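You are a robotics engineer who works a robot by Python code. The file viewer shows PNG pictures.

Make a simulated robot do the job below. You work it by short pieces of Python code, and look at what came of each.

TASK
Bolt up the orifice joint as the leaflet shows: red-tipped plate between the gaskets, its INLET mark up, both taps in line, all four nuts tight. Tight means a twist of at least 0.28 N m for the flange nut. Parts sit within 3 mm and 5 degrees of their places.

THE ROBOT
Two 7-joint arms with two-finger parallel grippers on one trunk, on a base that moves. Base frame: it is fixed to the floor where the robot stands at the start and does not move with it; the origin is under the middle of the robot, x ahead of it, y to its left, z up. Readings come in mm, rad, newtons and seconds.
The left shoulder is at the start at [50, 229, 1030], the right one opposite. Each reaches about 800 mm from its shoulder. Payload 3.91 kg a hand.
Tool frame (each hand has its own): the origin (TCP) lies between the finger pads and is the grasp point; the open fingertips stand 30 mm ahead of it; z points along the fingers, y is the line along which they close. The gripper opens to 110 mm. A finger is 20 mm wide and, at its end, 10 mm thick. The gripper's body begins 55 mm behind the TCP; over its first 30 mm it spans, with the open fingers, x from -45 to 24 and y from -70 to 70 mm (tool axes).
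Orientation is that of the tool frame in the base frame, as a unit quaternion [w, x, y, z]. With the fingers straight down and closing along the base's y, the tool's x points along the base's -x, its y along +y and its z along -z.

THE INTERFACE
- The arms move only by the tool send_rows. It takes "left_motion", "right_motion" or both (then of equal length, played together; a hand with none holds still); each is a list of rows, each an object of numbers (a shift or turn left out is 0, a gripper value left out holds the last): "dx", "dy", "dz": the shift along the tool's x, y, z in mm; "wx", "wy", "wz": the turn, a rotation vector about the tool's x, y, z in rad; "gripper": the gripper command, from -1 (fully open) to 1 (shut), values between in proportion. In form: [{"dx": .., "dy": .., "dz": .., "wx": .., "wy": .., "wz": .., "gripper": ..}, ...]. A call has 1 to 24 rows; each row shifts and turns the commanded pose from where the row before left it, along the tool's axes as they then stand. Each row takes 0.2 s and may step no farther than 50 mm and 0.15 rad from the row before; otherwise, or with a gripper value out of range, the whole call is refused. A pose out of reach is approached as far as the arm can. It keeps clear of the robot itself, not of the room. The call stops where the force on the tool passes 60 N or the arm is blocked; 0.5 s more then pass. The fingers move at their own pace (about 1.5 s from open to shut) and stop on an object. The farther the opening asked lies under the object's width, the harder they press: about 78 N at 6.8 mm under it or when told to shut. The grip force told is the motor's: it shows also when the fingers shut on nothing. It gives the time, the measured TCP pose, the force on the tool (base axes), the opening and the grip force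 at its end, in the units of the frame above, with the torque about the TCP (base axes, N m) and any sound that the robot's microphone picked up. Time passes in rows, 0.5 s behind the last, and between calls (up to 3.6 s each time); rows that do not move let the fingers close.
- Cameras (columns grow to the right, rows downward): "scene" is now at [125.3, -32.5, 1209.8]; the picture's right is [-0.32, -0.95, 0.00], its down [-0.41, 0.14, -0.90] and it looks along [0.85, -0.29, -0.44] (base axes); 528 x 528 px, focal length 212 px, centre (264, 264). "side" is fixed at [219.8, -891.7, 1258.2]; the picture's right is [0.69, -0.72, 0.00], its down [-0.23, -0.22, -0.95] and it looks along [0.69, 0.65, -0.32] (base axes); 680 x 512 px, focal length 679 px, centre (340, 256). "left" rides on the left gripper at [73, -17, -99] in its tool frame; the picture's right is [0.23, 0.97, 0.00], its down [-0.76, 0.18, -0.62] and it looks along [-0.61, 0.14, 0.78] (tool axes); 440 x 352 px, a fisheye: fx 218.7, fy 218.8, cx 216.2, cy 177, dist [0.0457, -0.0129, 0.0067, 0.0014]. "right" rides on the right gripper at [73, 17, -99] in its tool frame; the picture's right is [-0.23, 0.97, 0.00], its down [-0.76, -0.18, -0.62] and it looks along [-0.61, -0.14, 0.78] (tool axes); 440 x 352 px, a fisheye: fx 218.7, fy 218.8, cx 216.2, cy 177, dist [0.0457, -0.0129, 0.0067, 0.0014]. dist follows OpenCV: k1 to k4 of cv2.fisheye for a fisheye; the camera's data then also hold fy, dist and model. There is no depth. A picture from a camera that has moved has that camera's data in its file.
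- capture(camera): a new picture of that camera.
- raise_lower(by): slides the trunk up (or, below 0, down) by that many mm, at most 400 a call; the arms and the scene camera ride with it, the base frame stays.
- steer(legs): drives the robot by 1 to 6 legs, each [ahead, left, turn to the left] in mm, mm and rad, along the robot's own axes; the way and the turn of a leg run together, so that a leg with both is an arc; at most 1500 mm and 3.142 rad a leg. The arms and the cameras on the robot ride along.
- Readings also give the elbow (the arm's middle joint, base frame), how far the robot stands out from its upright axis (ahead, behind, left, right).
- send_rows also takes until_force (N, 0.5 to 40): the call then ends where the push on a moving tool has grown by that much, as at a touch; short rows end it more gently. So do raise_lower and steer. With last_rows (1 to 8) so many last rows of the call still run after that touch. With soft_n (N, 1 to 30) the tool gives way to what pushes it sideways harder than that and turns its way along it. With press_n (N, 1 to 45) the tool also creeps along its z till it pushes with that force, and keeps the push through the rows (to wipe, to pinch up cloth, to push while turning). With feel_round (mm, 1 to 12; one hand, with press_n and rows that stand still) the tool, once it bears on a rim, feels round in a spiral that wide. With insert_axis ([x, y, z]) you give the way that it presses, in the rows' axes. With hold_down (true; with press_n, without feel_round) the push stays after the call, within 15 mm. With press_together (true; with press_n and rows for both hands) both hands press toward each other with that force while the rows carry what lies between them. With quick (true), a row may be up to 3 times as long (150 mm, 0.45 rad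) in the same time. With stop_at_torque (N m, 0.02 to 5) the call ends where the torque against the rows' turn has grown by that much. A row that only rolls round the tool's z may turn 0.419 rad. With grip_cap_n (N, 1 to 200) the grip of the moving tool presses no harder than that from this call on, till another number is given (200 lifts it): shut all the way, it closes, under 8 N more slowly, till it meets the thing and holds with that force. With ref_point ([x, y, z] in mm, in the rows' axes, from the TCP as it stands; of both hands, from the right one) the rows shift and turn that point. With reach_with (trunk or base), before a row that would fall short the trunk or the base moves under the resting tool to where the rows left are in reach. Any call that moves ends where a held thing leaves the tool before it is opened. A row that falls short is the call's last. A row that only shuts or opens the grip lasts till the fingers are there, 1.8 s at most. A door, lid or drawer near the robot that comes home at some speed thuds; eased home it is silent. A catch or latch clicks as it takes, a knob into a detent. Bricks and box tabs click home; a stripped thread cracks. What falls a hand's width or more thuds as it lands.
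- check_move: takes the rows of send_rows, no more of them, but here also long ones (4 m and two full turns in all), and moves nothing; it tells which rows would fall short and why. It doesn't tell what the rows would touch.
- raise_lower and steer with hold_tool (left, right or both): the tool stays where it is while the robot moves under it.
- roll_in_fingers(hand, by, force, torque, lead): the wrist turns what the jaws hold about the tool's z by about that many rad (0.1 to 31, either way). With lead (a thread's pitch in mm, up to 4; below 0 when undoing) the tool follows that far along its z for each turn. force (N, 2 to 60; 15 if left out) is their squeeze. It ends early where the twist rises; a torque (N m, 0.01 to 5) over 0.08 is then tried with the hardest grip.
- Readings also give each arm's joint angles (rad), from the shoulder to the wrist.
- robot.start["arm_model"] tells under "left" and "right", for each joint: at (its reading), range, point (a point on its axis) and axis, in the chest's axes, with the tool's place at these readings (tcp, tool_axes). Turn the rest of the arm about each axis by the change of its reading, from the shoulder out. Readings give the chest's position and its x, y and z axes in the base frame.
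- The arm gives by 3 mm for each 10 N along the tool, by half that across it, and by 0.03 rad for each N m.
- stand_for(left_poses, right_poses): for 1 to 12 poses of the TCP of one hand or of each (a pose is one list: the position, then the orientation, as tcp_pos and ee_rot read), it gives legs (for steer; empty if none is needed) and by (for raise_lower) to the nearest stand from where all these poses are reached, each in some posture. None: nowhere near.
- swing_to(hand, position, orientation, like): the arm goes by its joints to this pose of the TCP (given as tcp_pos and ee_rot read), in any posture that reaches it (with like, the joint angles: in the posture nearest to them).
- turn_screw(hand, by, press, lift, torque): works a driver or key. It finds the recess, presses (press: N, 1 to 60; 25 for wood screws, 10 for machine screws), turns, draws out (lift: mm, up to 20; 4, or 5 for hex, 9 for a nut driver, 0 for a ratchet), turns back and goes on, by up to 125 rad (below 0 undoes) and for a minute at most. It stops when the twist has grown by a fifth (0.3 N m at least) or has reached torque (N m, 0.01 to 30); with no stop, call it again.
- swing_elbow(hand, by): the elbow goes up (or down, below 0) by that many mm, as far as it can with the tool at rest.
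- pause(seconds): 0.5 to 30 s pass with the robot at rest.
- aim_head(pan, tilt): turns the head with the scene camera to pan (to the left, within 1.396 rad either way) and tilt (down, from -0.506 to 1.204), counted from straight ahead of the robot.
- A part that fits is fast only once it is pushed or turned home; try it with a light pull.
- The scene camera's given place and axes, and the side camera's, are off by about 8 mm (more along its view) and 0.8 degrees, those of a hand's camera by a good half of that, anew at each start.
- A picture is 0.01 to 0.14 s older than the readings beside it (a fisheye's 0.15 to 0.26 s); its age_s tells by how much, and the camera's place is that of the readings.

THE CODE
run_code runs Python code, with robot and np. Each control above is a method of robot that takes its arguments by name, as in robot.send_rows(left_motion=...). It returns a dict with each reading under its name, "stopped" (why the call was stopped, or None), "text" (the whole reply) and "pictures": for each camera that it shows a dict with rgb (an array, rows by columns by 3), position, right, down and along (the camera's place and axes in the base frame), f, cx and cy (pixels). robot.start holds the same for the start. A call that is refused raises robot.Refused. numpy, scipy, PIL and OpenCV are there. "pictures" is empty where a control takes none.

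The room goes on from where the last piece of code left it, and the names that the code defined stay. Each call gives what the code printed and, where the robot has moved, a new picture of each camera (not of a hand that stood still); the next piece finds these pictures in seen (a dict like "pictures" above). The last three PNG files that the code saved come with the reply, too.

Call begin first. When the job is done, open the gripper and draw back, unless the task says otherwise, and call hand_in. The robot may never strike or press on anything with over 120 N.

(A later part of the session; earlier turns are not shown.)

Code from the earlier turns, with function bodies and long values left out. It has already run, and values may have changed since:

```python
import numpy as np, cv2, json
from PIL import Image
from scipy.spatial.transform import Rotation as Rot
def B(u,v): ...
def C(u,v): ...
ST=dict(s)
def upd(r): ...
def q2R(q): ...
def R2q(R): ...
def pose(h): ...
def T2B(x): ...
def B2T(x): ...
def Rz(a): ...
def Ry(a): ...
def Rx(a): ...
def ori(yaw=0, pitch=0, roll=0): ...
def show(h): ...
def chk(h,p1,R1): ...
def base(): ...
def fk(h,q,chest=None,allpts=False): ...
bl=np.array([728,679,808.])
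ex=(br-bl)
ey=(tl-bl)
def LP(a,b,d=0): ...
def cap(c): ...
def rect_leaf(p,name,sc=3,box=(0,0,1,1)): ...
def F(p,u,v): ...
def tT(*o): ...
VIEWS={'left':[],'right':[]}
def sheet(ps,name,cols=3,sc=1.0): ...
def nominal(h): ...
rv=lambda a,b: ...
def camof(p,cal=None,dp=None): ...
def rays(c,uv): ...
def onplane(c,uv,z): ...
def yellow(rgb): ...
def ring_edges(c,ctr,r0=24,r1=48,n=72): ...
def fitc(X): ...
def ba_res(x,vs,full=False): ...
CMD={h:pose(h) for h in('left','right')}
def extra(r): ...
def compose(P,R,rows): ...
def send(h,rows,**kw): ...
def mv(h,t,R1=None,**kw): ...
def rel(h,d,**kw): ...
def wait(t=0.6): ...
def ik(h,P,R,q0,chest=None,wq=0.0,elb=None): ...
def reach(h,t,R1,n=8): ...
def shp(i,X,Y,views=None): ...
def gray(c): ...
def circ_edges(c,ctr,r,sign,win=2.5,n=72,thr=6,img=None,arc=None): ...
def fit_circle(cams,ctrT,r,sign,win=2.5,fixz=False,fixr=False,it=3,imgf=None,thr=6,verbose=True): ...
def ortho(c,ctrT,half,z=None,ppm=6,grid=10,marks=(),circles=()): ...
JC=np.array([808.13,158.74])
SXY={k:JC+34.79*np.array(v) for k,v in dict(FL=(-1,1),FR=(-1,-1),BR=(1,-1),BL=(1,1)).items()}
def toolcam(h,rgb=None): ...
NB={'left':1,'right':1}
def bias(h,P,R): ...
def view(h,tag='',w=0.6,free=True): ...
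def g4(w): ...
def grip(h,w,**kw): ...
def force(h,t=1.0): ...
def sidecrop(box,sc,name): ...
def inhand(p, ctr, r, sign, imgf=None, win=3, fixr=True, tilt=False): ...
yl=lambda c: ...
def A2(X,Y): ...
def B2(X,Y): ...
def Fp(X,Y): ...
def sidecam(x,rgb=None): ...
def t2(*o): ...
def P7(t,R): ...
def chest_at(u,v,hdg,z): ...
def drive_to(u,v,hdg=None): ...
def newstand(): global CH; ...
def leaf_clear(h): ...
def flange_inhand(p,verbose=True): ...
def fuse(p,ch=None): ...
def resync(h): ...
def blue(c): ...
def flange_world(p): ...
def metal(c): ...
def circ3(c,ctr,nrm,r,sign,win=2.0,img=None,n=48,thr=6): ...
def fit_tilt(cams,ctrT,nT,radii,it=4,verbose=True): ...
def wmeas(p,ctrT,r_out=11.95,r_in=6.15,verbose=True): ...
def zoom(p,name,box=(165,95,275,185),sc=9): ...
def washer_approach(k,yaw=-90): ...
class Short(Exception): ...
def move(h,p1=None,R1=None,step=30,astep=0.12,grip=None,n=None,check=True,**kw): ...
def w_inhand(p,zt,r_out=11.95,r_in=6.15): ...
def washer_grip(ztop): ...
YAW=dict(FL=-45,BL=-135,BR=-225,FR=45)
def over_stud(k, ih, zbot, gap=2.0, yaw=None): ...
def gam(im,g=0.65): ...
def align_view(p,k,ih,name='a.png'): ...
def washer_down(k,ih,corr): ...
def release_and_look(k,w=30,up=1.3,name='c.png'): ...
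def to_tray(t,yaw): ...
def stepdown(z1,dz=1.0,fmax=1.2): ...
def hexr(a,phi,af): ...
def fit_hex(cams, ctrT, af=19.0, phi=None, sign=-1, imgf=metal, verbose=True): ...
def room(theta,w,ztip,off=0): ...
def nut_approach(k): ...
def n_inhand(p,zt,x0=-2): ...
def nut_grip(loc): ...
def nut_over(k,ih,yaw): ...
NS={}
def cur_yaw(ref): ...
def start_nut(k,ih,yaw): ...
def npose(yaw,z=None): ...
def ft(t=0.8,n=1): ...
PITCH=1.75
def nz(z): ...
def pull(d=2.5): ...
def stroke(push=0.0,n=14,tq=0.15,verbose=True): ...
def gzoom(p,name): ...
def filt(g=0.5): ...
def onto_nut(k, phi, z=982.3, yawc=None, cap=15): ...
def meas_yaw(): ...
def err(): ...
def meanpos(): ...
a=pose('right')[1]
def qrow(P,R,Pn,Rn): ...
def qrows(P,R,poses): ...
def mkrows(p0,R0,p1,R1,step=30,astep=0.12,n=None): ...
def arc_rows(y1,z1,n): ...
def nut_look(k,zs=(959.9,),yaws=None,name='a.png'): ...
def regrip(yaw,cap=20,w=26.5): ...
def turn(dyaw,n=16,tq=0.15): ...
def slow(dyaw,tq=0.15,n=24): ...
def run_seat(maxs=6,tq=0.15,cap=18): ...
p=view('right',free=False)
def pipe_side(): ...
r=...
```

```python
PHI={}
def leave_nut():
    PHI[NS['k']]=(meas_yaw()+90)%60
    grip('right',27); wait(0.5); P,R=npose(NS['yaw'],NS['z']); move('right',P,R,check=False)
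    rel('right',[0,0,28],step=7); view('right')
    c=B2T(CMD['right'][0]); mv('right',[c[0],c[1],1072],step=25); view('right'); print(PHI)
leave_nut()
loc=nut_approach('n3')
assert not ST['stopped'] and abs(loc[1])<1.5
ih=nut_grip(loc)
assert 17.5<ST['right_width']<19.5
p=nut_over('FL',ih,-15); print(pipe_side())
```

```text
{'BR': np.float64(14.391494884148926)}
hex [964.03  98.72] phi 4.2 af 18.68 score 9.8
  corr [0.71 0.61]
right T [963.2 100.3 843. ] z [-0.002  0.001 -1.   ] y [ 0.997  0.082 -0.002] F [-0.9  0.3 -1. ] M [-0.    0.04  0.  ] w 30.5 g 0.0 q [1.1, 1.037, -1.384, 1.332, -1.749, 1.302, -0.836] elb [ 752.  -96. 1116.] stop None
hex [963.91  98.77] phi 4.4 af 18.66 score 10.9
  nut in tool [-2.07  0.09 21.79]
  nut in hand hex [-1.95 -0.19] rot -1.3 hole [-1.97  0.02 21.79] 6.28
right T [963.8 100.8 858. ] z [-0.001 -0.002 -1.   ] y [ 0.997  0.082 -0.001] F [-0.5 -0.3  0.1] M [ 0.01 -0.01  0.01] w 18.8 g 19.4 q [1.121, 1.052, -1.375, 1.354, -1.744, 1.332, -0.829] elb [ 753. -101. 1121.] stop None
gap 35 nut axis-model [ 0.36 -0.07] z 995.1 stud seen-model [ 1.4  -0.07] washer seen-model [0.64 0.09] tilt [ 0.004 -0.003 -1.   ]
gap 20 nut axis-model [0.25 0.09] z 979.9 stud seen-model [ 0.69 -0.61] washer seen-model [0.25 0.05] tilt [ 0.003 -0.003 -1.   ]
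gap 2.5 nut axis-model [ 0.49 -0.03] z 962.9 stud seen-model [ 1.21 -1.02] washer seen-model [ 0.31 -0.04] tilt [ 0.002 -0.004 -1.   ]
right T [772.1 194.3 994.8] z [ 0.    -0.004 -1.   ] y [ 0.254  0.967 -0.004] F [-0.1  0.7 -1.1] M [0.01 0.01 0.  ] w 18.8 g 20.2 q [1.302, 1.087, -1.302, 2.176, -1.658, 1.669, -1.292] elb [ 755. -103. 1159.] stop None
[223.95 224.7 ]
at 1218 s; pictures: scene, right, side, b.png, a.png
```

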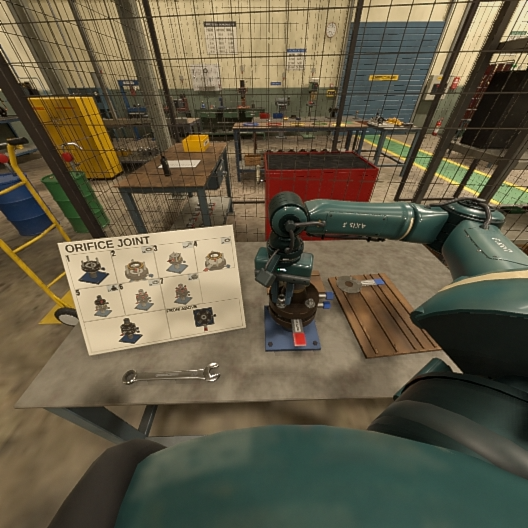

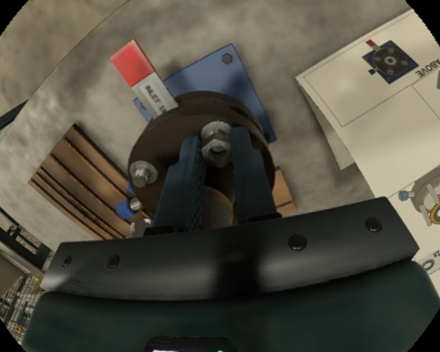

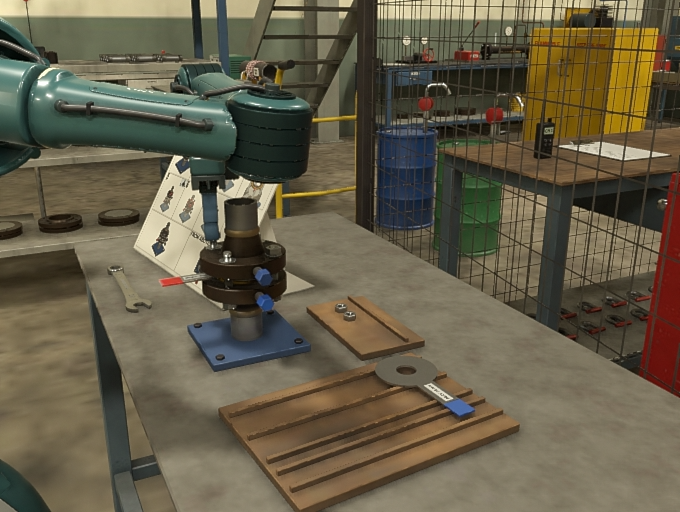

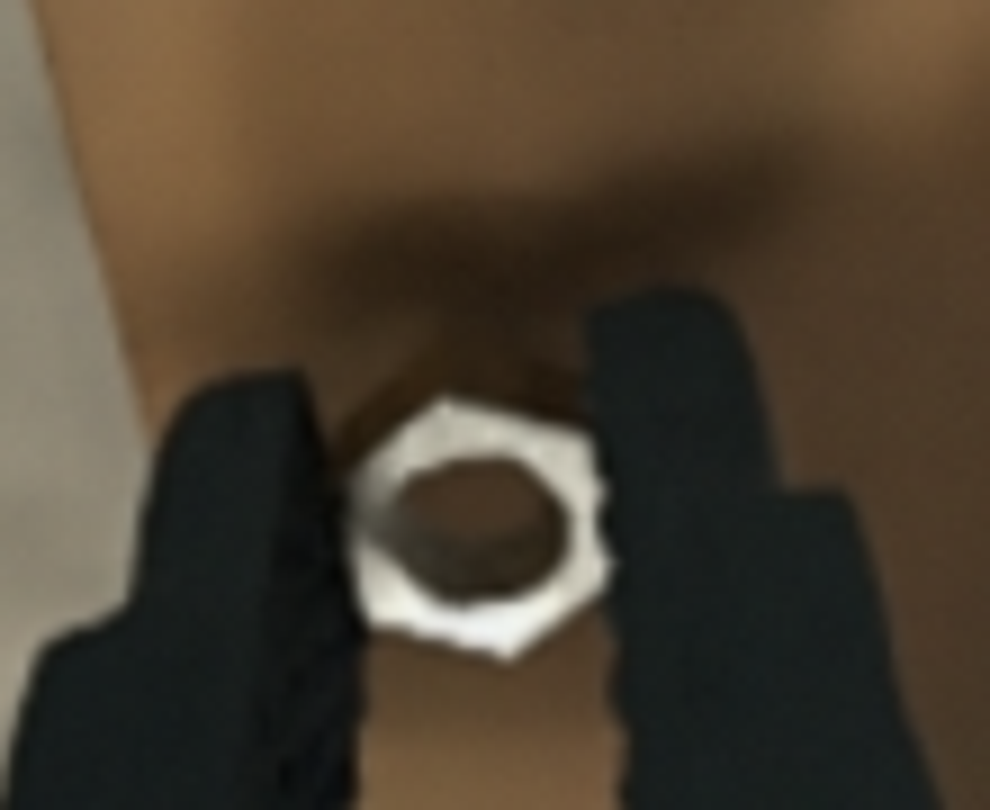

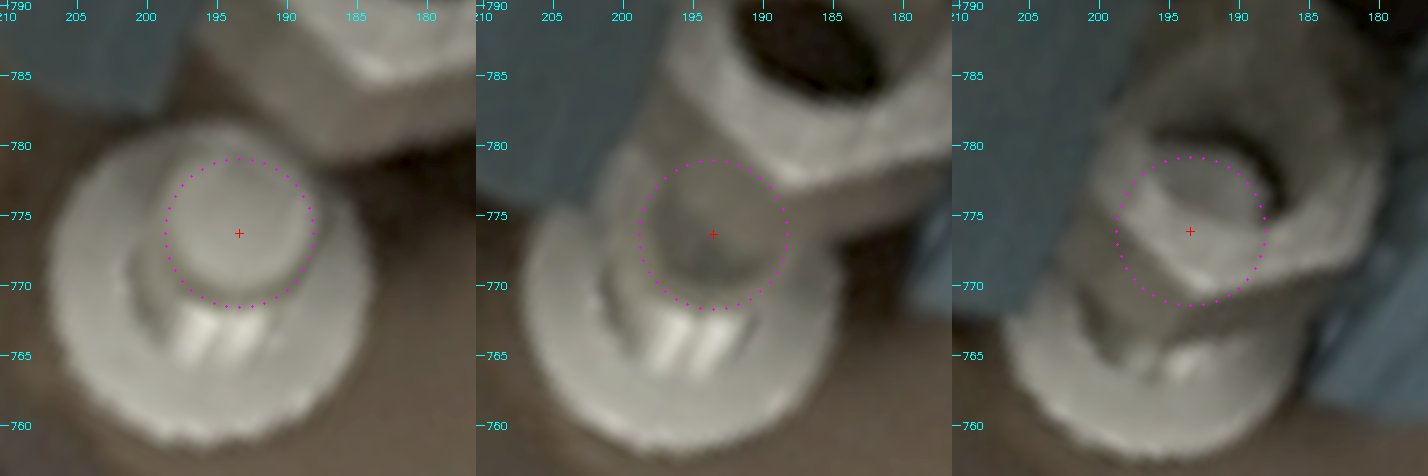

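```python
def stroke(push=0.0,n=12,tq=0.15,cap=20):
    regrip(NS['y0'],cap); w0=ST['right_width']; F0=B2T(ST['right_wrist_force'])
    if push: NS['z']-=push; nz(NS['z'])
    r=turn(60,n,tq); F_,m,_=ft(0.6)
    print('turned %4.0f z %.2f | grip w %.1f F'%(NS['turned'],NS['z'],w0),F0.round(0),'| end w %.1f F'%ST['right_width'],F_.round(1),'twist %.2f'%m,'err',err()[1],'side',pipe_side(),'STOP' if r['stopped'] else '')
    assert np.linalg.norm(F_)<12
    if not r['stopped']:
        f=F_[:2].copy(); f[np.abs(f)<3.5]=0; NS['ax']+=np.clip(f/6.7*0.4,-0.3,0.3)
        if push: NS['z']+=push; nz(NS['z'])
    return r,F_,m
def nut_start(k,ih,yaw):
    t=B2T(CMD['right'][0]); r=mv('right',[t[0],t[1],t[2]-2],step=1)
    hit=stepdown(984,0.7,3.5); assert hit
    zc=B2T(CMD['right'][0])[2]; p=view('right',free=False); zb=B2T(p['P'])[2]-ih[2]-10; print('nut underside',round(zb,1))
    assert zb<958.3
    start_nut(k,ih,yaw); NS['Y']=yaw-30
    r=turn(60,16); print(*[np.round(x,2) for x in ft()],r['stopped']); assert not r['stopped']
    NS['z']+=1.2; nz(NS['z'])
    for i in range(3):
        r,F_,m=stroke(push=1.0); assert not r['stopped']
    print('pull',pull(2.5))
nut_start('FL',ih,-15)
p=view('right',free=False); gzoom(p,'a.png'); sidecrop((180,190,320,290),7,'b.png'); show('right')
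```

```text
991.9 [-0.1  0.  -0.1] [ 0.02 -0.02 -0.01]
   991.2 [-0.1 -0.1 -0.2] [-0.01 -0.    0.  ]
   990.5 [ 0.  -0.1 -0.1] [-0.01  0.01 -0.01]
   989.8 [-0.1  0.2 -0.1] [ 0.03 -0.01  0.  ]
   989.1 [-0.6  0.1 -0.2] [-0.01  0.04  0.  ]
   988.4 [-1.1 -0.6 -1.5] [-0.    0.03  0.05]
   987.7 [-1.4 -0.4 -1.9] [-0.04  0.04 -0.02]
   987.0 [ 0.2 -0.4  2.3] [0.06 0.04 0.02]
   986.3 [-0.3 -0.3  2.5] [-0.02  0.06 -0.01]
   985.6 [-0.4 -0.5  4.4] [-0.    0.06  0.01]
nut underside 955.6
[ 0.1  -0.75  4.78] -0.02 [-0.06  0.06 -0.02] None
turned  120 z 985.17 | grip w 18.4 F [0. 0. 0.] | end w 18.4 F [ 0.2 -2.8  3.3] twist 0.01 err [-0.6 -0.4  1.4] side [225.14 226.03] 
turned  180 z 984.88 | grip w 18.4 F [-1.  0. -0.] | end w 18.4 F [ 0.3 -3.7  0.6] twist 0.04 err [ 0.6 -0.8  0.5] side [225.16 226.05] 
turned  240 z 984.59 | grip w 18.2 F [ 1.  0. -0.] | end w 18.2 F [ 1.  -0.2  3.4] twist 0.02 err [-1.1 -0.5 -1. ] side [225.11 226.  ] 
pull -8.499999999999998
right T [772.8 195.9 985.7] z [ 0.001 -0.003 -1.   ] y [0.966 0.259 0.   ] F [-0.4 -0.5  0.5] M [ 0.02 -0.   -0.02] w 18.2 g 20.8 q [1.276, 1.086, -1.304, 2.168, -1.682, 1.651, -0.25] elb [ 756. -104. 1149.] stop None
at 1262 s; pictures: scene, right, side, a.png, b.png
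```

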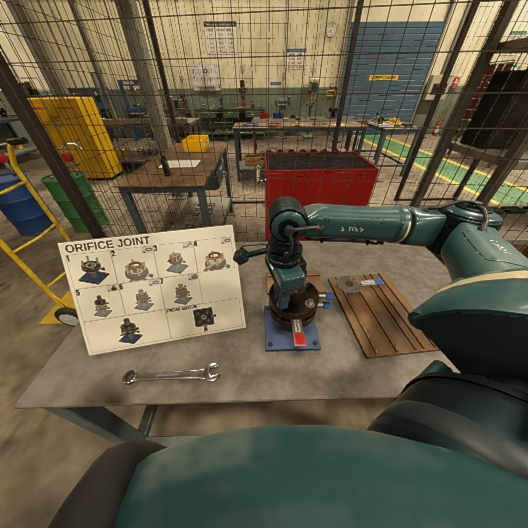

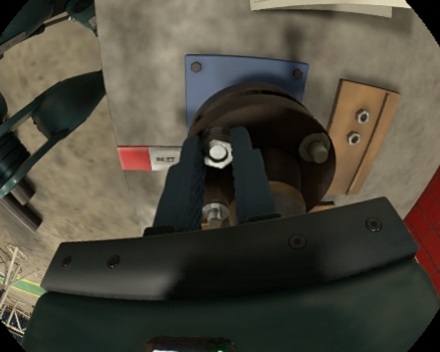

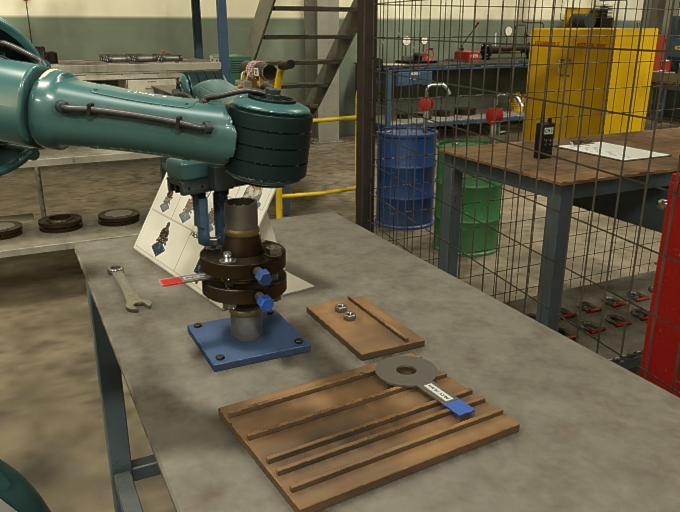

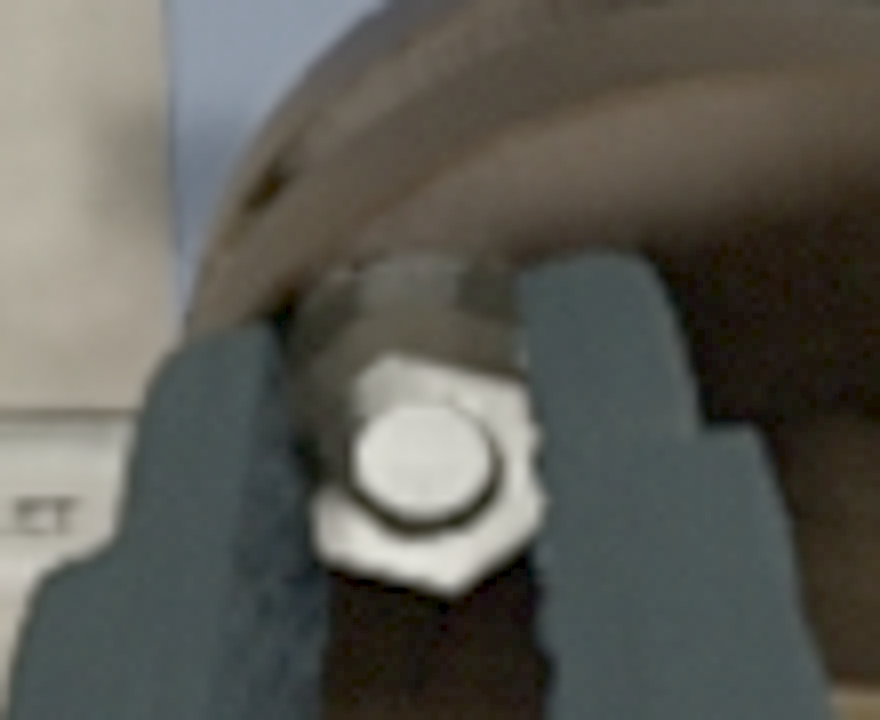

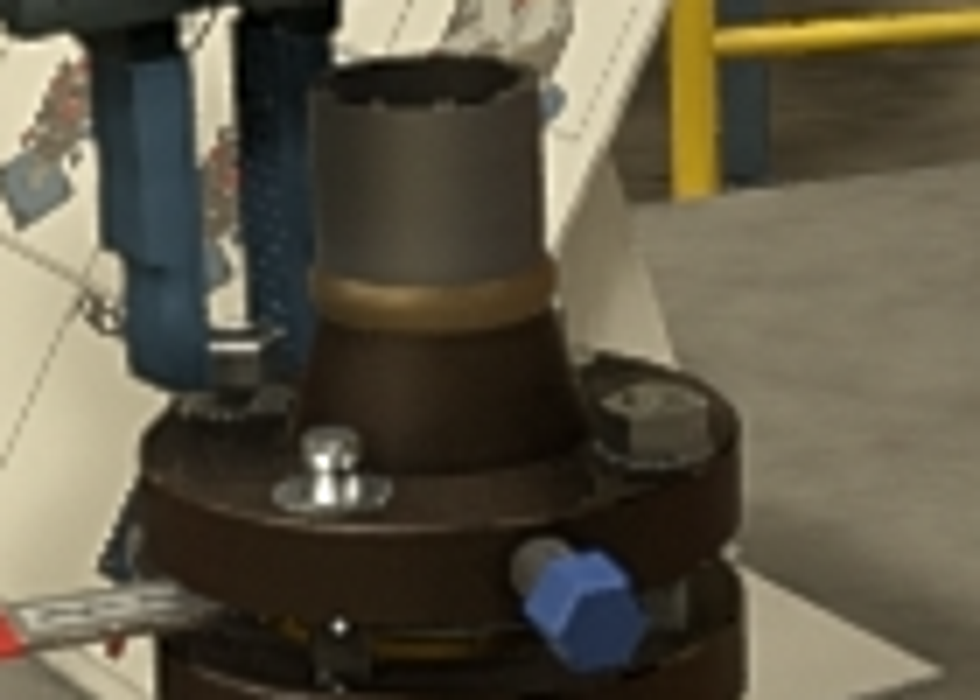

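```python
def pipe_side():
    a=np.mean([np.asarray(cap('side')['rgb']).astype(float).mean(2) for _ in range(1)],0); out=[]
    for x0,x1,sg in[(219,231,-1),(252,263,1)]:
        prof=a[208:216,x0:x1].mean(0); g=sg*np.gradient(prof); k=np.argmax(g[2:-2])+2
        w=np.clip(g[k-2:k+3],0,None); out.append(x0+(w*np.arange(k-2,k+3)).sum()/max(w.sum(),1e-6))
    return np.round(out,2)
for i in range(15):
    r,F_,m=stroke()
    if r['stopped'] or m>0.12: break
p=view('right',free=False); gzoom(p,'a.png'); sidecrop((180,190,320,290),7,'b.png'); show('right')
```

```text
turned  300 z 985.30 | grip w 18.5 F [1. 0. 1.] | end w 18.5 F [ 0.2 -0.5  0.2] twist -0.06 err [-1.3 -0.9 -0.2] side [225.1  257.09] 
turned  360 z 985.00 | grip w 18.4 F [0. 1. 0.] | end w 18.4 F [0.1 0.  0.1] twist -0.05 err [-0.3  0.3 -0.8] side [225.14 257.1 ] 
turned  420 z 984.71 | grip w 18.4 F [-1.  1.  0.] | end w 18.4 F [ 0.2 -0.2  0. ] twist -0.00 err [ 0.6  0.3 -0.3] side [225.17 257.1 ] 
turned  480 z 984.42 | grip w 18.3 F [-0.  1. -1.] | end w 18.3 F [ 0.2 -0.3  0.2] twist -0.04 err [-0.6  0.5 -2. ] side [225.15 257.1 ] 
turned  540 z 984.13 | grip w 18.6 F [-0. -0. -0.] | end w 18.6 F [0.3 0.2 0.8] twist -0.00 err [0.2 1.3 0.1] side [225.08 257.1 ] 
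turned  600 z 983.84 | grip w 18.5 F [-0.  1.  0.] | end w 18.5 F [ 0.1 -0.2  0.1] twist 0.03 err [ 1.   0.5 -0.2] side [225.1 257.1] 
turned  660 z 983.55 | grip w 18.6 F [1. 0. 1.] | end w 18.6 F [0.2 0.2 0.3] twist -0.03 err [-0.6  0.7  0. ] side [225.08 257.1 ] 
turned  720 z 983.25 | grip w 18.4 F [-0.  1.  0.] | end w 18.4 F [0.6 0.3 0.3] twist -0.03 err [-0.4  0.7 -0.3] side [225.14 257.1 ] 
turned  780 z 982.96 | grip w 18.3 F [ 1. -0.  0.] | end w 18.3 F [0.2 0.1 0. ] twist -0.04 err [ 0.1  1.  -1.2] side [225.14 257.1 ] 
turned  840 z 982.67 | grip w 18.2 F [ 1.  0. -1.] | end w 18.2 F [0.8 2.6 0. ] twist 0.02 err [0.3 0.9 0.1] side [225.16 257.09] 
turned  900 z 982.38 | grip w 18.4 F [ 0. -0.  0.] | end w 18.3 F [0.4 0.  0.1] twist 0.01 err [ 1.1  1.  -0.7] side [225.09 257.09] 
turned  960 z 982.09 | grip w 18.5 F [ 0. -0. -1.] | end w 18.5 F [ 0.2  2.8 -0.1] twist -0.01 err [-1.3  2.1 -0.2] side [225.09 257.09] 
turned 1020 z 981.80 | grip w 18.4 F [-0.  0. -0.] | end w 18.4 F [ 0.5 -0.2  0.3] twist -0.01 err [-0.4  0.5 -0.4] side [225.06 257.1 ] 
turned 1080 z 981.50 | grip w 18.2 F [ 0.  0. -0.] | end w 18.2 F [ 0.3  3.  -0. ] twist 0.02 err [-0.5  0.5 -0.7] side [225.13 257.1 ] 
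turned 1140 z 981.21 | grip w 18.5 F [ 0. -1. -1.] | end w 18.5 F [ 0.7  0.2 -0.2] twist -0.04 err [ 0.3  0.4 -0.6] side [225.14 257.09] 
right T [772.  195.8 981.7] z [ 0.001  0.002 -1.   ] y [0.959 0.285 0.001] F [-0.7  0.3  0.3] M [-0.01 -0.01  0.01] w 18.5 g 19.4 q [1.302, 1.084, -1.29, 2.171, -1.653, 1.676, -0.272] elb [ 760. -103. 1139.] stop None
at 1374 s; pictures: scene, right, side, a.png, b.png
```

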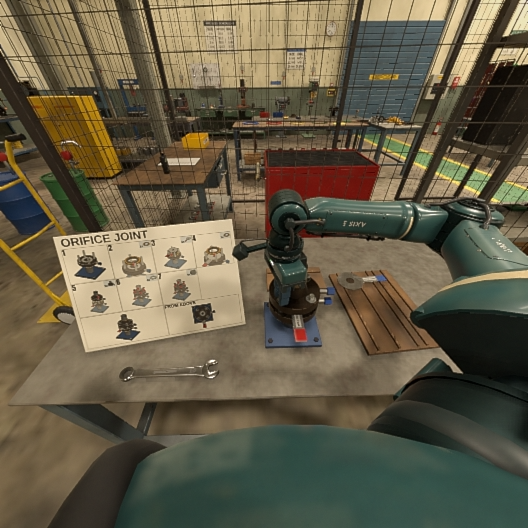

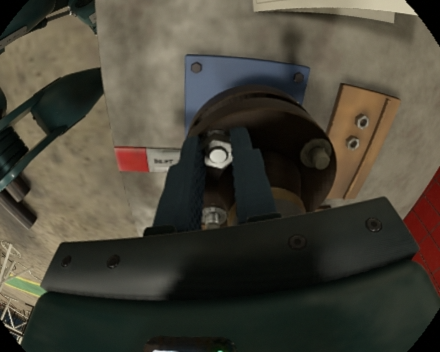

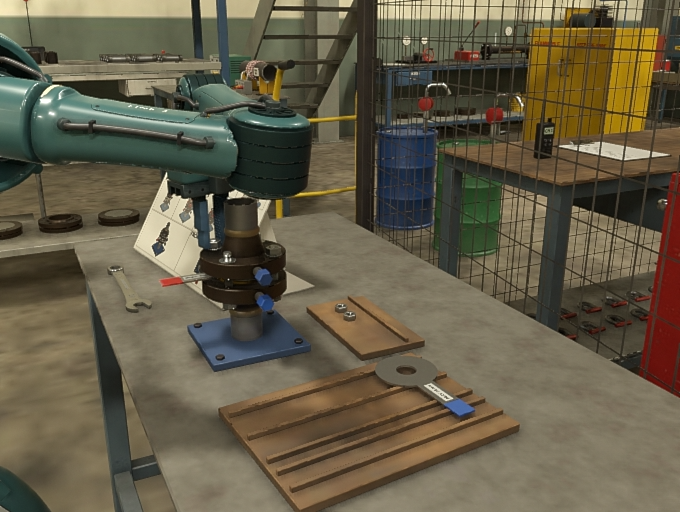

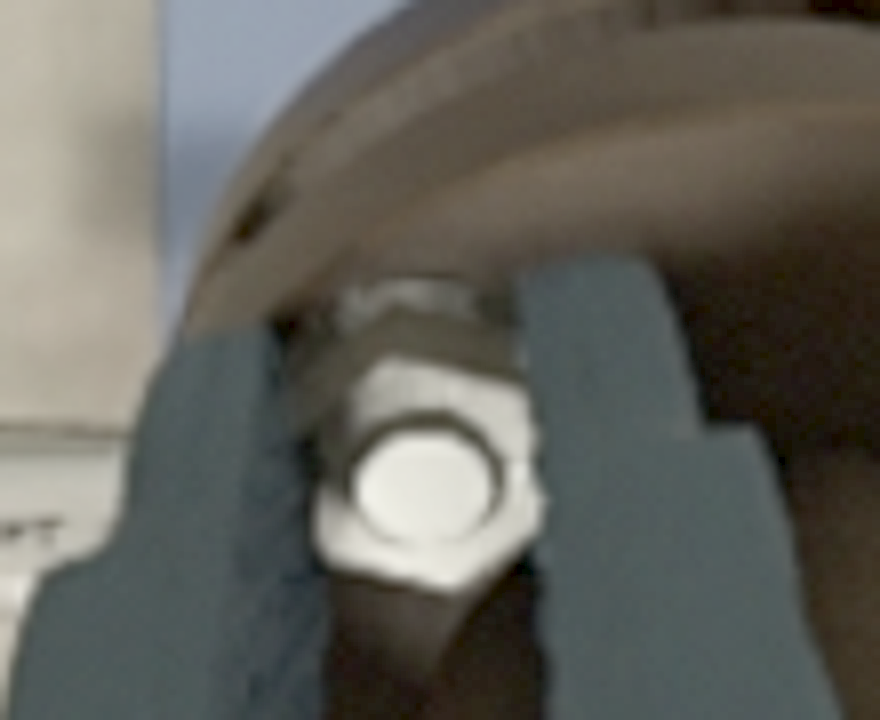

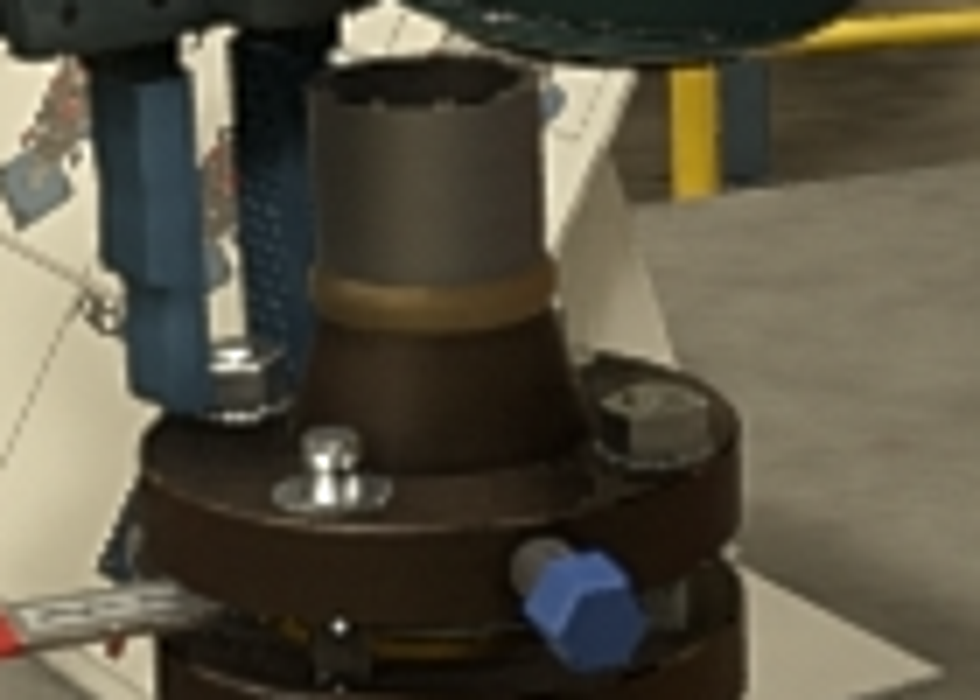

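```python
def to_touch(maxs=10,idx=1,thr=0.06,cap=18):
    ref=pipe_side()
    for i in range(maxs):
        if NS['yaw']-(NS['Y']-30)<5: regrip(NS['yaw']+60 if NS['yaw']+60<NS['Y']+33 else NS['Y']+30,cap=cap)
        r,m=slow(min(30,NS['yaw']-(NS['Y']-30)),0.12,16); ps=pipe_side(); print('     side',ps)
        if r['stopped'] or m>0.08 or abs(ps[idx]-ref[idx])>thr: return True
    return False
NS['zmin']=981.0
print(to_touch())
p=view('right',free=False); gzoom(p,'a.png'); sidecrop((180,190,320,290),7,'b.png'); show('right')
```

```text
yaw -45.0 (meas -43.6) turned 1170 w 18.3 g 20 F [0.2 0.1 0.3] twist 0.003  err [-0.9  1.1 -0.4]
     side [225.02 257.1 ]
  yaw -75.0 (meas -73.5) turned 1200 w 18.3 g 20 F [0.2 0.1 0. ] twist -0.004  err [-1.1 -0.  -0.4]
     side [225.14 257.09]
  !! cmd vs measured [ 0.4 -0.8  0.3] [-2.5  3.6 31.3]
  yaw -45.0 (meas -43.3) turned 1230 w 18.5 g 20 F [-0.   0.   0.2] twist -0.010  err [0.5 0.5 0. ]
     side [225.01 257.1 ]
  yaw -75.0 (meas -73.3) turned 1260 w 18.5 g 20 F [0.4 0.4 0.1] twist -0.008  err [-0.4 -0.2 -0.7]
     side [225.12 257.1 ]
  !! cmd vs measured [ 0.   0.7 -0.6] [-2.3 -0.4 33.3]
  !! cmd vs measured [ 0.   1.  -0.7] [-2.3 -0.4 33.3]
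  !! cmd vs measured [ 0.3  1.1 -1.2] [-0.3 -0.3 31.1]
  yaw -45.0 (meas -43.2) turned 1290 w 18.5 g 20 F [0.2 0.3 0.2] twist 0.013  err [ 0.3  1.1 -1.2]
     side [224.86 257.09]
  yaw -75.0 (meas -73.4) turned 1320 w 18.5 g 20 F [ 0.4  0.1 -0.2] twist 0.012  err [ 0.7 -0.3 -0.3]
     side [225.   257.03]
True
right T [773.8 195.  980.7] z [ 0.004  0.003 -1.   ] y [0.959 0.285 0.004] F [-0.1  0.3 -0.4] M [0.01 0.01 0.  ] w 18.5 g 20.6 q [1.267, 1.082, -1.262, 2.171, -1.667, 1.681, -0.276] elb [ 758. -101. 1138.] stop None
at 1417 s; pictures: scene, side, a.png, b.png
```

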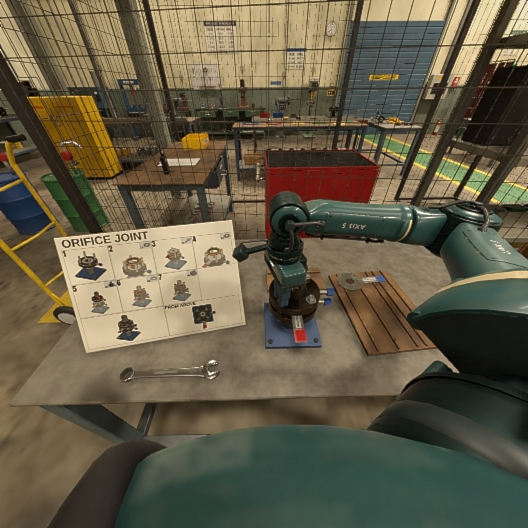

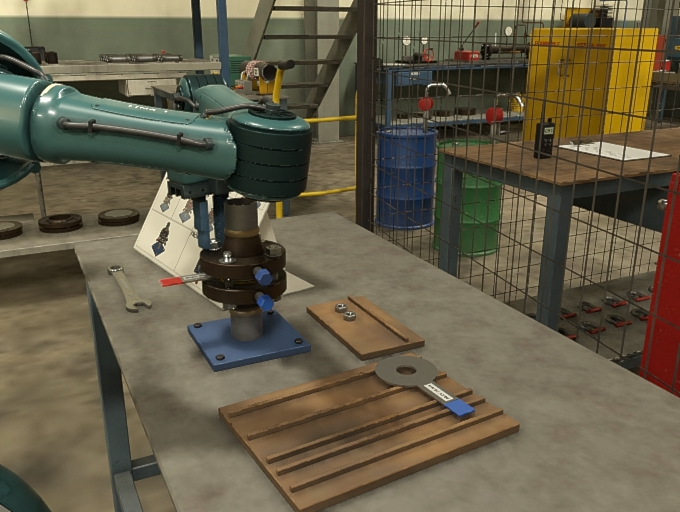

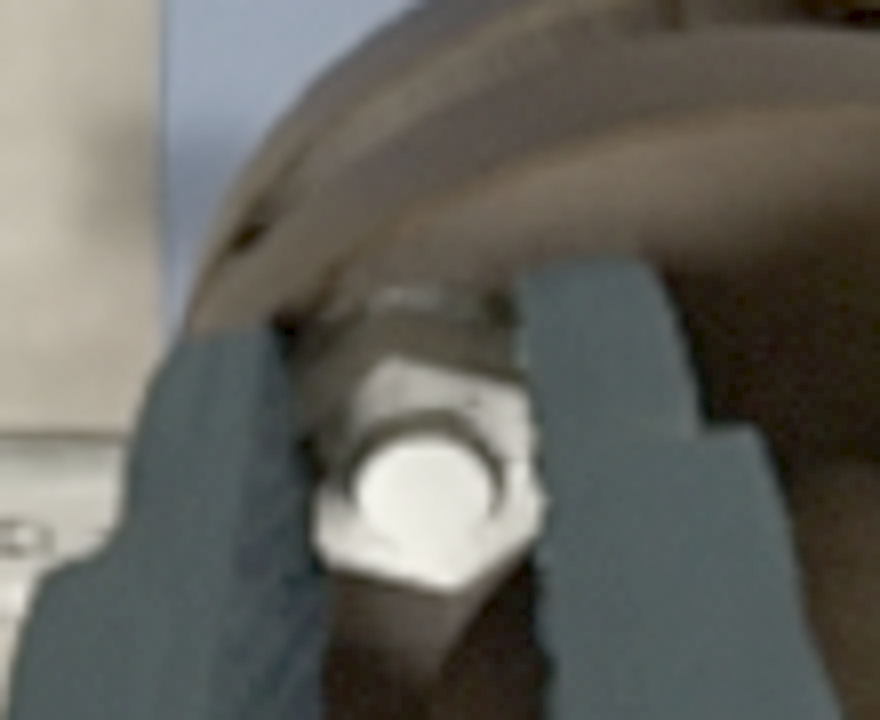

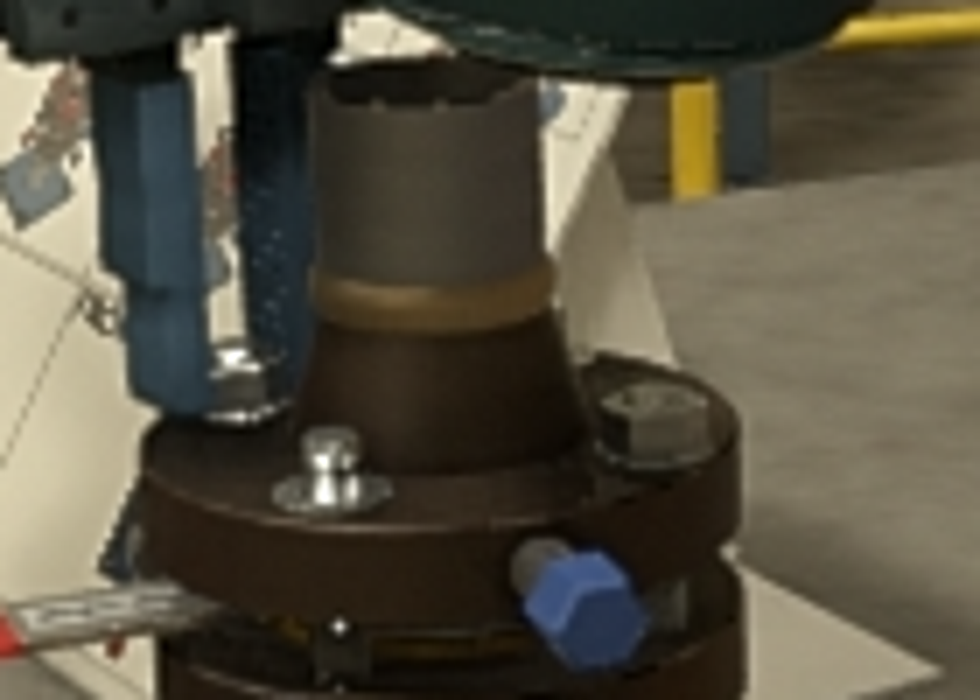

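```python
def qrow(P,R,Pn,Rn):
    t=np.round(R.T@(Pn-P),1); w=np.radians(np.round(np.degrees(Rot.from_matrix(R.T@Rn).as_rotvec()),2))
    row=dict(zip(('dx','dy','dz','wx','wy','wz'),[float(x) for x in np.r_[t,w]]))
    return row,P+R@t,R@Rot.from_rotvec(w).as_matrix()
def freshen(elb=1235):
    dz=elb-ST['right_elbow'][2]
    if dz>15: r=upd(robot.swing_elbow(hand='right',by=float(dz))); extra(r)
    wait(); resync('right'); view('right')
    c=B2T(CMD['right'][0])
    for d in(4,0): mv('right',[c[0],c[1],1072+d]); view('right')
    show('right')
leave_nut(); freshen()
loc=nut_approach('n2')
assert not ST['stopped'] and abs(loc[1])<1.5
ih=nut_grip(loc)
assert 17.5<ST['right_width']<19.5
p=nut_over('BL',ih,-105); print(pipe_side()); leaf_clear('right')
cp=B2T(CMD['right'][0]+CMD['right'][1]@np.array([85,20,-110])); a_,b_=np.meshgrid(np.linspace(0,1,80),np.linspace(0,1,60)); print('camera body to leaflet',np.linalg.norm((bl+a_[...,None]*ex+b_[...,None]*ey)-cp,axis=2).min())
```

```text
{'BR': np.float64(14.391494884148926), 'FL': np.float64(16.556333984662785)}
right T [ 773.2  195.8 1071.3] z [ 0.004  0.003 -1.   ] y [0.959 0.285 0.004] F [-0.6 -0.2  1.7] M [-0.01  0.01 -0.01] w 27.3 g 0.1 q [1.827, 1.087, -1.625, 2.142, -1.377, 1.651, -0.279] elb [ 760. -104. 1235.] stop None
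hex [978.22 141.65] phi 23.7 af 18.98 score 8.7
  corr [1.66 0.31]
right T [977.  144.3 842.5] z [-0.003 -0.001 -1.   ] y [ 0.911  0.413 -0.003] F [ 0.5  0.2 -1. ] M [ 0.01 -0.01 -0.01] w 30.3 g 0.1 q [1.379, 0.904, -1.789, 1.223, -1.557, 1.187, -1.145] elb [ 778.  -53. 1144.] stop None
hex [978.59 142.1 ] phi 24.6 af 18.83 score 8.9
  nut in tool [-2.06  0.38 21.41]
  nut in hand hex [-1.9  -0.19] rot 0.8 hole [-1.73  0.01 21.41] 6.29
right T [977.9 143.5 857. ] z [-0.003 -0.001 -1.   ] y [ 0.911  0.413 -0.003] F [-1.5  0.1 -0.6] M [-0.01  0.03 -0.02] w 18.4 g 19.8 q [1.403, 0.92, -1.782, 1.246, -1.557, 1.215, -1.14] elb [ 780.  -58. 1155.] stop None
gap 35 nut axis-model [-1.17 -0.37] z 995.3 stud seen-model [-0.34 -1.09] washer seen-model [0.68 0.21] tilt [-0.004 -0.004 -1.   ]
gap 20 nut axis-model [-0.93 -0.41] z 980.1 stud seen-model [-0.6  -1.23] washer seen-model [0.66 0.18] tilt [-0.003 -0.004 -1.   ]
gap 2.5 nut axis-model [-0.32 -0.29] z 962.4 stud seen-model [-0.28 -1.73] washer seen-model [0.36 0.36] tilt [-0.004 -0.004 -1.   ]
right T [843.1 196.  993.4] z [-0.003 -0.003 -1.   ] y [ 0.967 -0.256 -0.002] F [ 0.1 -0.6 -0.2] M [-0.02 -0.03  0.  ] w 18.4 g 19.5 q [1.646, 1.058, -1.702, 1.909, -1.555, 1.503, 0.059] elb [ 765.  -95. 1205.] stop None
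[223.98 257.11]
  leaflet distance of upper arm, forearm, hand axes: [455, 189, 107]
camera body to leaflet 79.35431053705526
at 1447 s; pictures: scene, right, side, b.png, a.png
```

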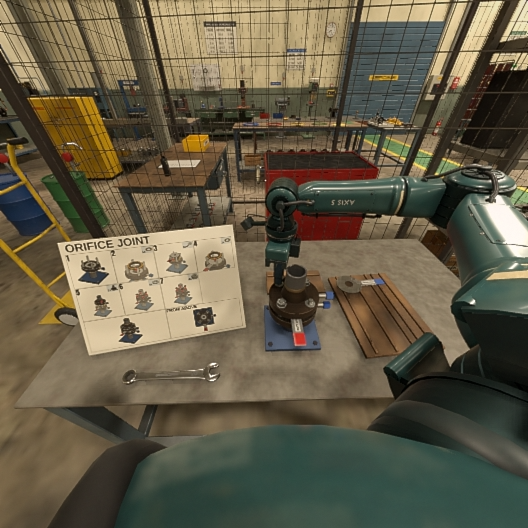

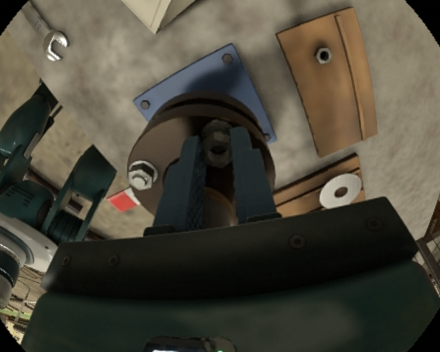

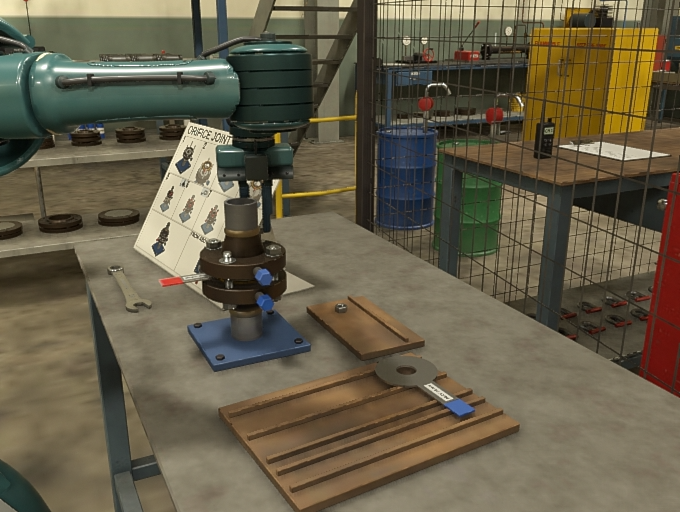

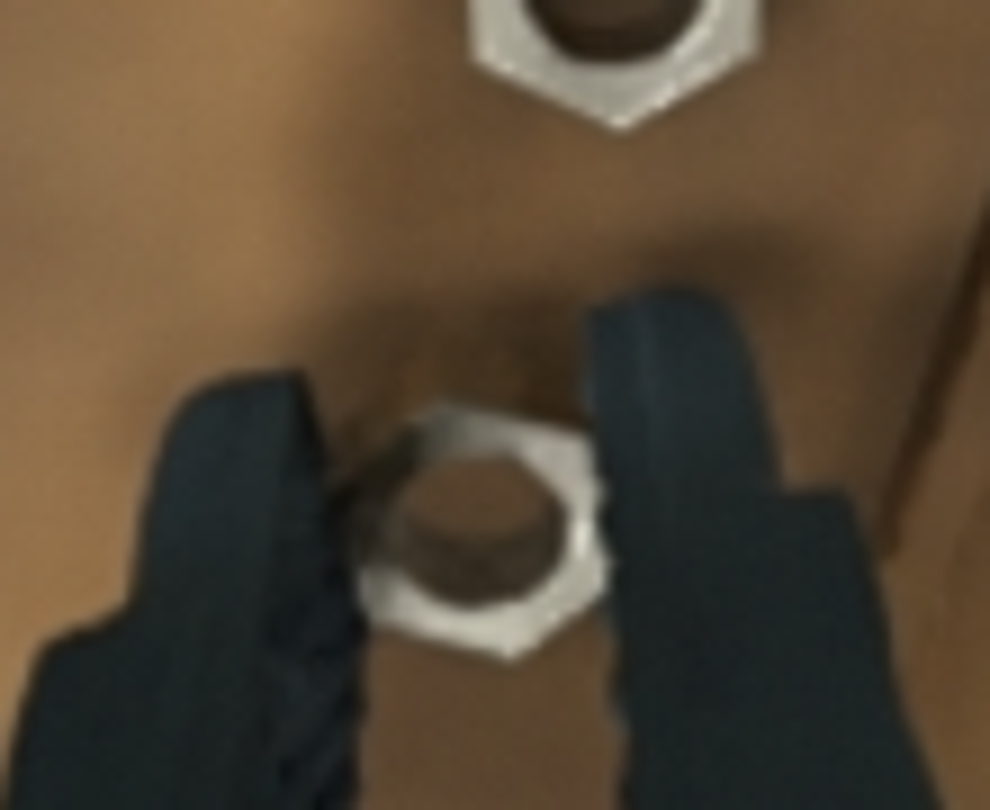

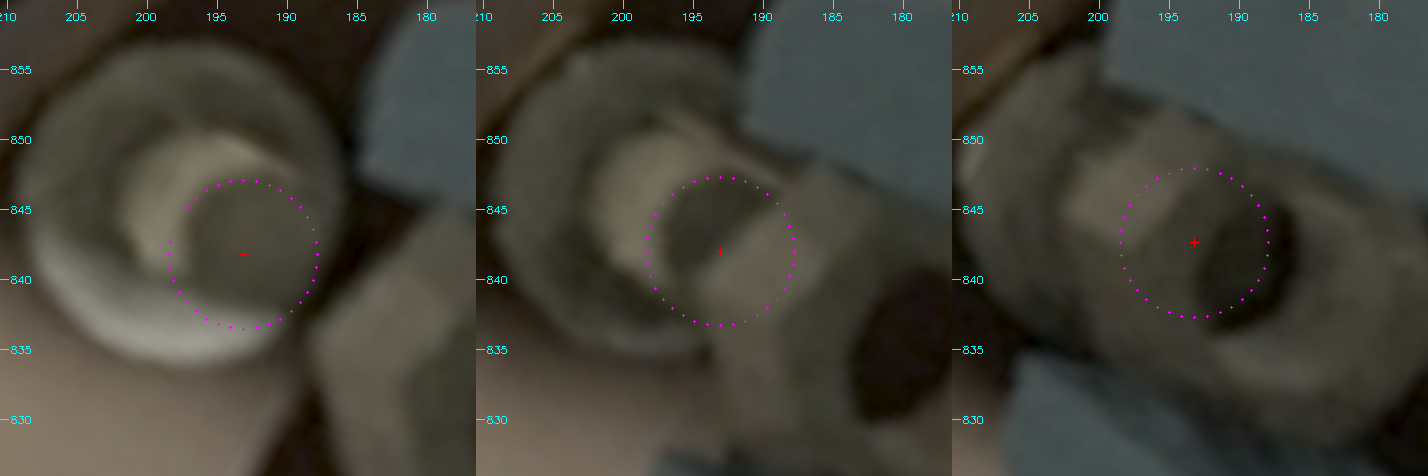

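```python
rel('right',[0.6,0.3,0]); p=view('right'); c=camof(p); zb=ih[2]+10
wc=B2T(p['P']+p['R']@np.array([ih[0],ih[1],zb]))
w1,_=fit_circle([c],[*SXY['BL'],949.9],11.95,-1,win=1.8,fixz=True,fixr=True,verbose=False,thr=3)
print(wc, wc[:2]-SXY['BL'], w1[:2]-SXY['BL']); show('right')
```

```text
[842.953 193.357 962.523] [ 0.033 -0.173] [0.757 0.673]
right T [843.2 195.9 993.4] z [-0.003 -0.003 -1.   ] y [ 0.967 -0.256 -0.002] F [-0.2  0.6  0.9] M [ 0.   -0.01  0.  ] w 18.4 g 19.3 q [1.648, 1.058, -1.702, 1.909, -1.555, 1.503, 0.059] elb [ 765.  -95. 1205.] stop None
at 1448 s; pictures: scene, side
```

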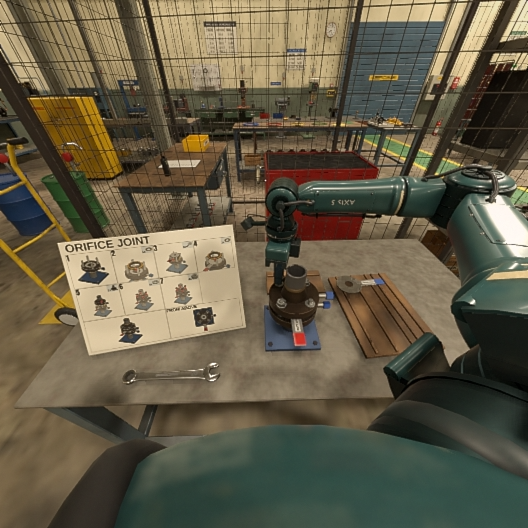

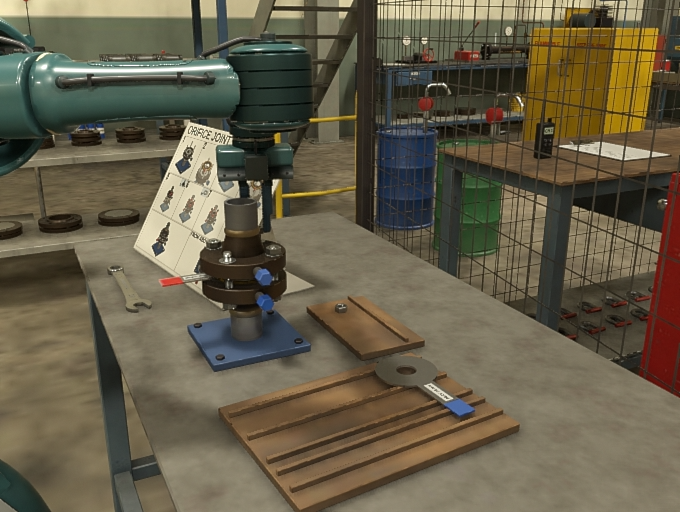

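```python
rel('right',[0.3,0.4,0])
nut_start('BL',ih,-105)
print(NS)
```

```text
991.3 [-0.2 -0.3 -0.4] [-0.    0.01 -0.02]
   990.6 [-0.3 -0.1 -0.2] [ 0.01 -0.02  0.01]
   989.9 [ 0.1 -0.5 -0.1] [-0.02  0.    0.02]
   989.2 [-0.8 -0.5 -0.1] [-0.01 -0.01  0.  ]
   988.5 [-0.1 -0.2 -0.3] [-0.01 -0.05 -0.02]
   987.8 [-1.4 -0.3 -1.9] [0.02 0.07 0.  ]
   987.1 [-0.5 -0.2 -0. ] [-0.01  0.01 -0.01]
   986.4 [-0.   0.1  2.3] [ 0.02  0.02 -0.01]
   985.7 [ 0.1 -0.7  2.7] [-0.03  0.04  0.01]
   985.0 [ 0.3 -0.5  4.7] [-0.03  0.04  0.  ]
nut underside 955.6
[ 0.13 -1.03  4.79] -0.01 [-0.02 -0.01 -0.01] None
turned  120 z 984.65 | grip w 18.5 F [-1.  1.  0.] | end w 18.5 F [ 1.8 -0.7  5.1] twist -0.00 err [-0.5 -0.6  1.8] side [223.98 260.52] 
turned  180 z 984.36 | grip w 18.4 F [ 0. -0.  1.] | end w 18.4 F [ 0.7 -0.4  3.1] twist 0.04 err [1.1 0.2 1.3] side [223.98 260.58] 
turned  240 z 984.07 | grip w 18.4 F [-2. -0.  0.] | end w 18.4 F [-0.5 -0.4  3.3] twist 0.02 err [-0.   0.2  0.8] side [223.98 260.45] 
pull -5.539999999999999
{'k': 'BL', 'ax': array([843.654, 194.074]), 'z': np.float64(985.0681220512755), 'ih': array([-1.813, -0.09 ,  0.   ]), 'y0': -105, 'yaw': -165, 'turned': 240.0, 'Y': -135}
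at 1491 s; pictures: scene, right, side
```

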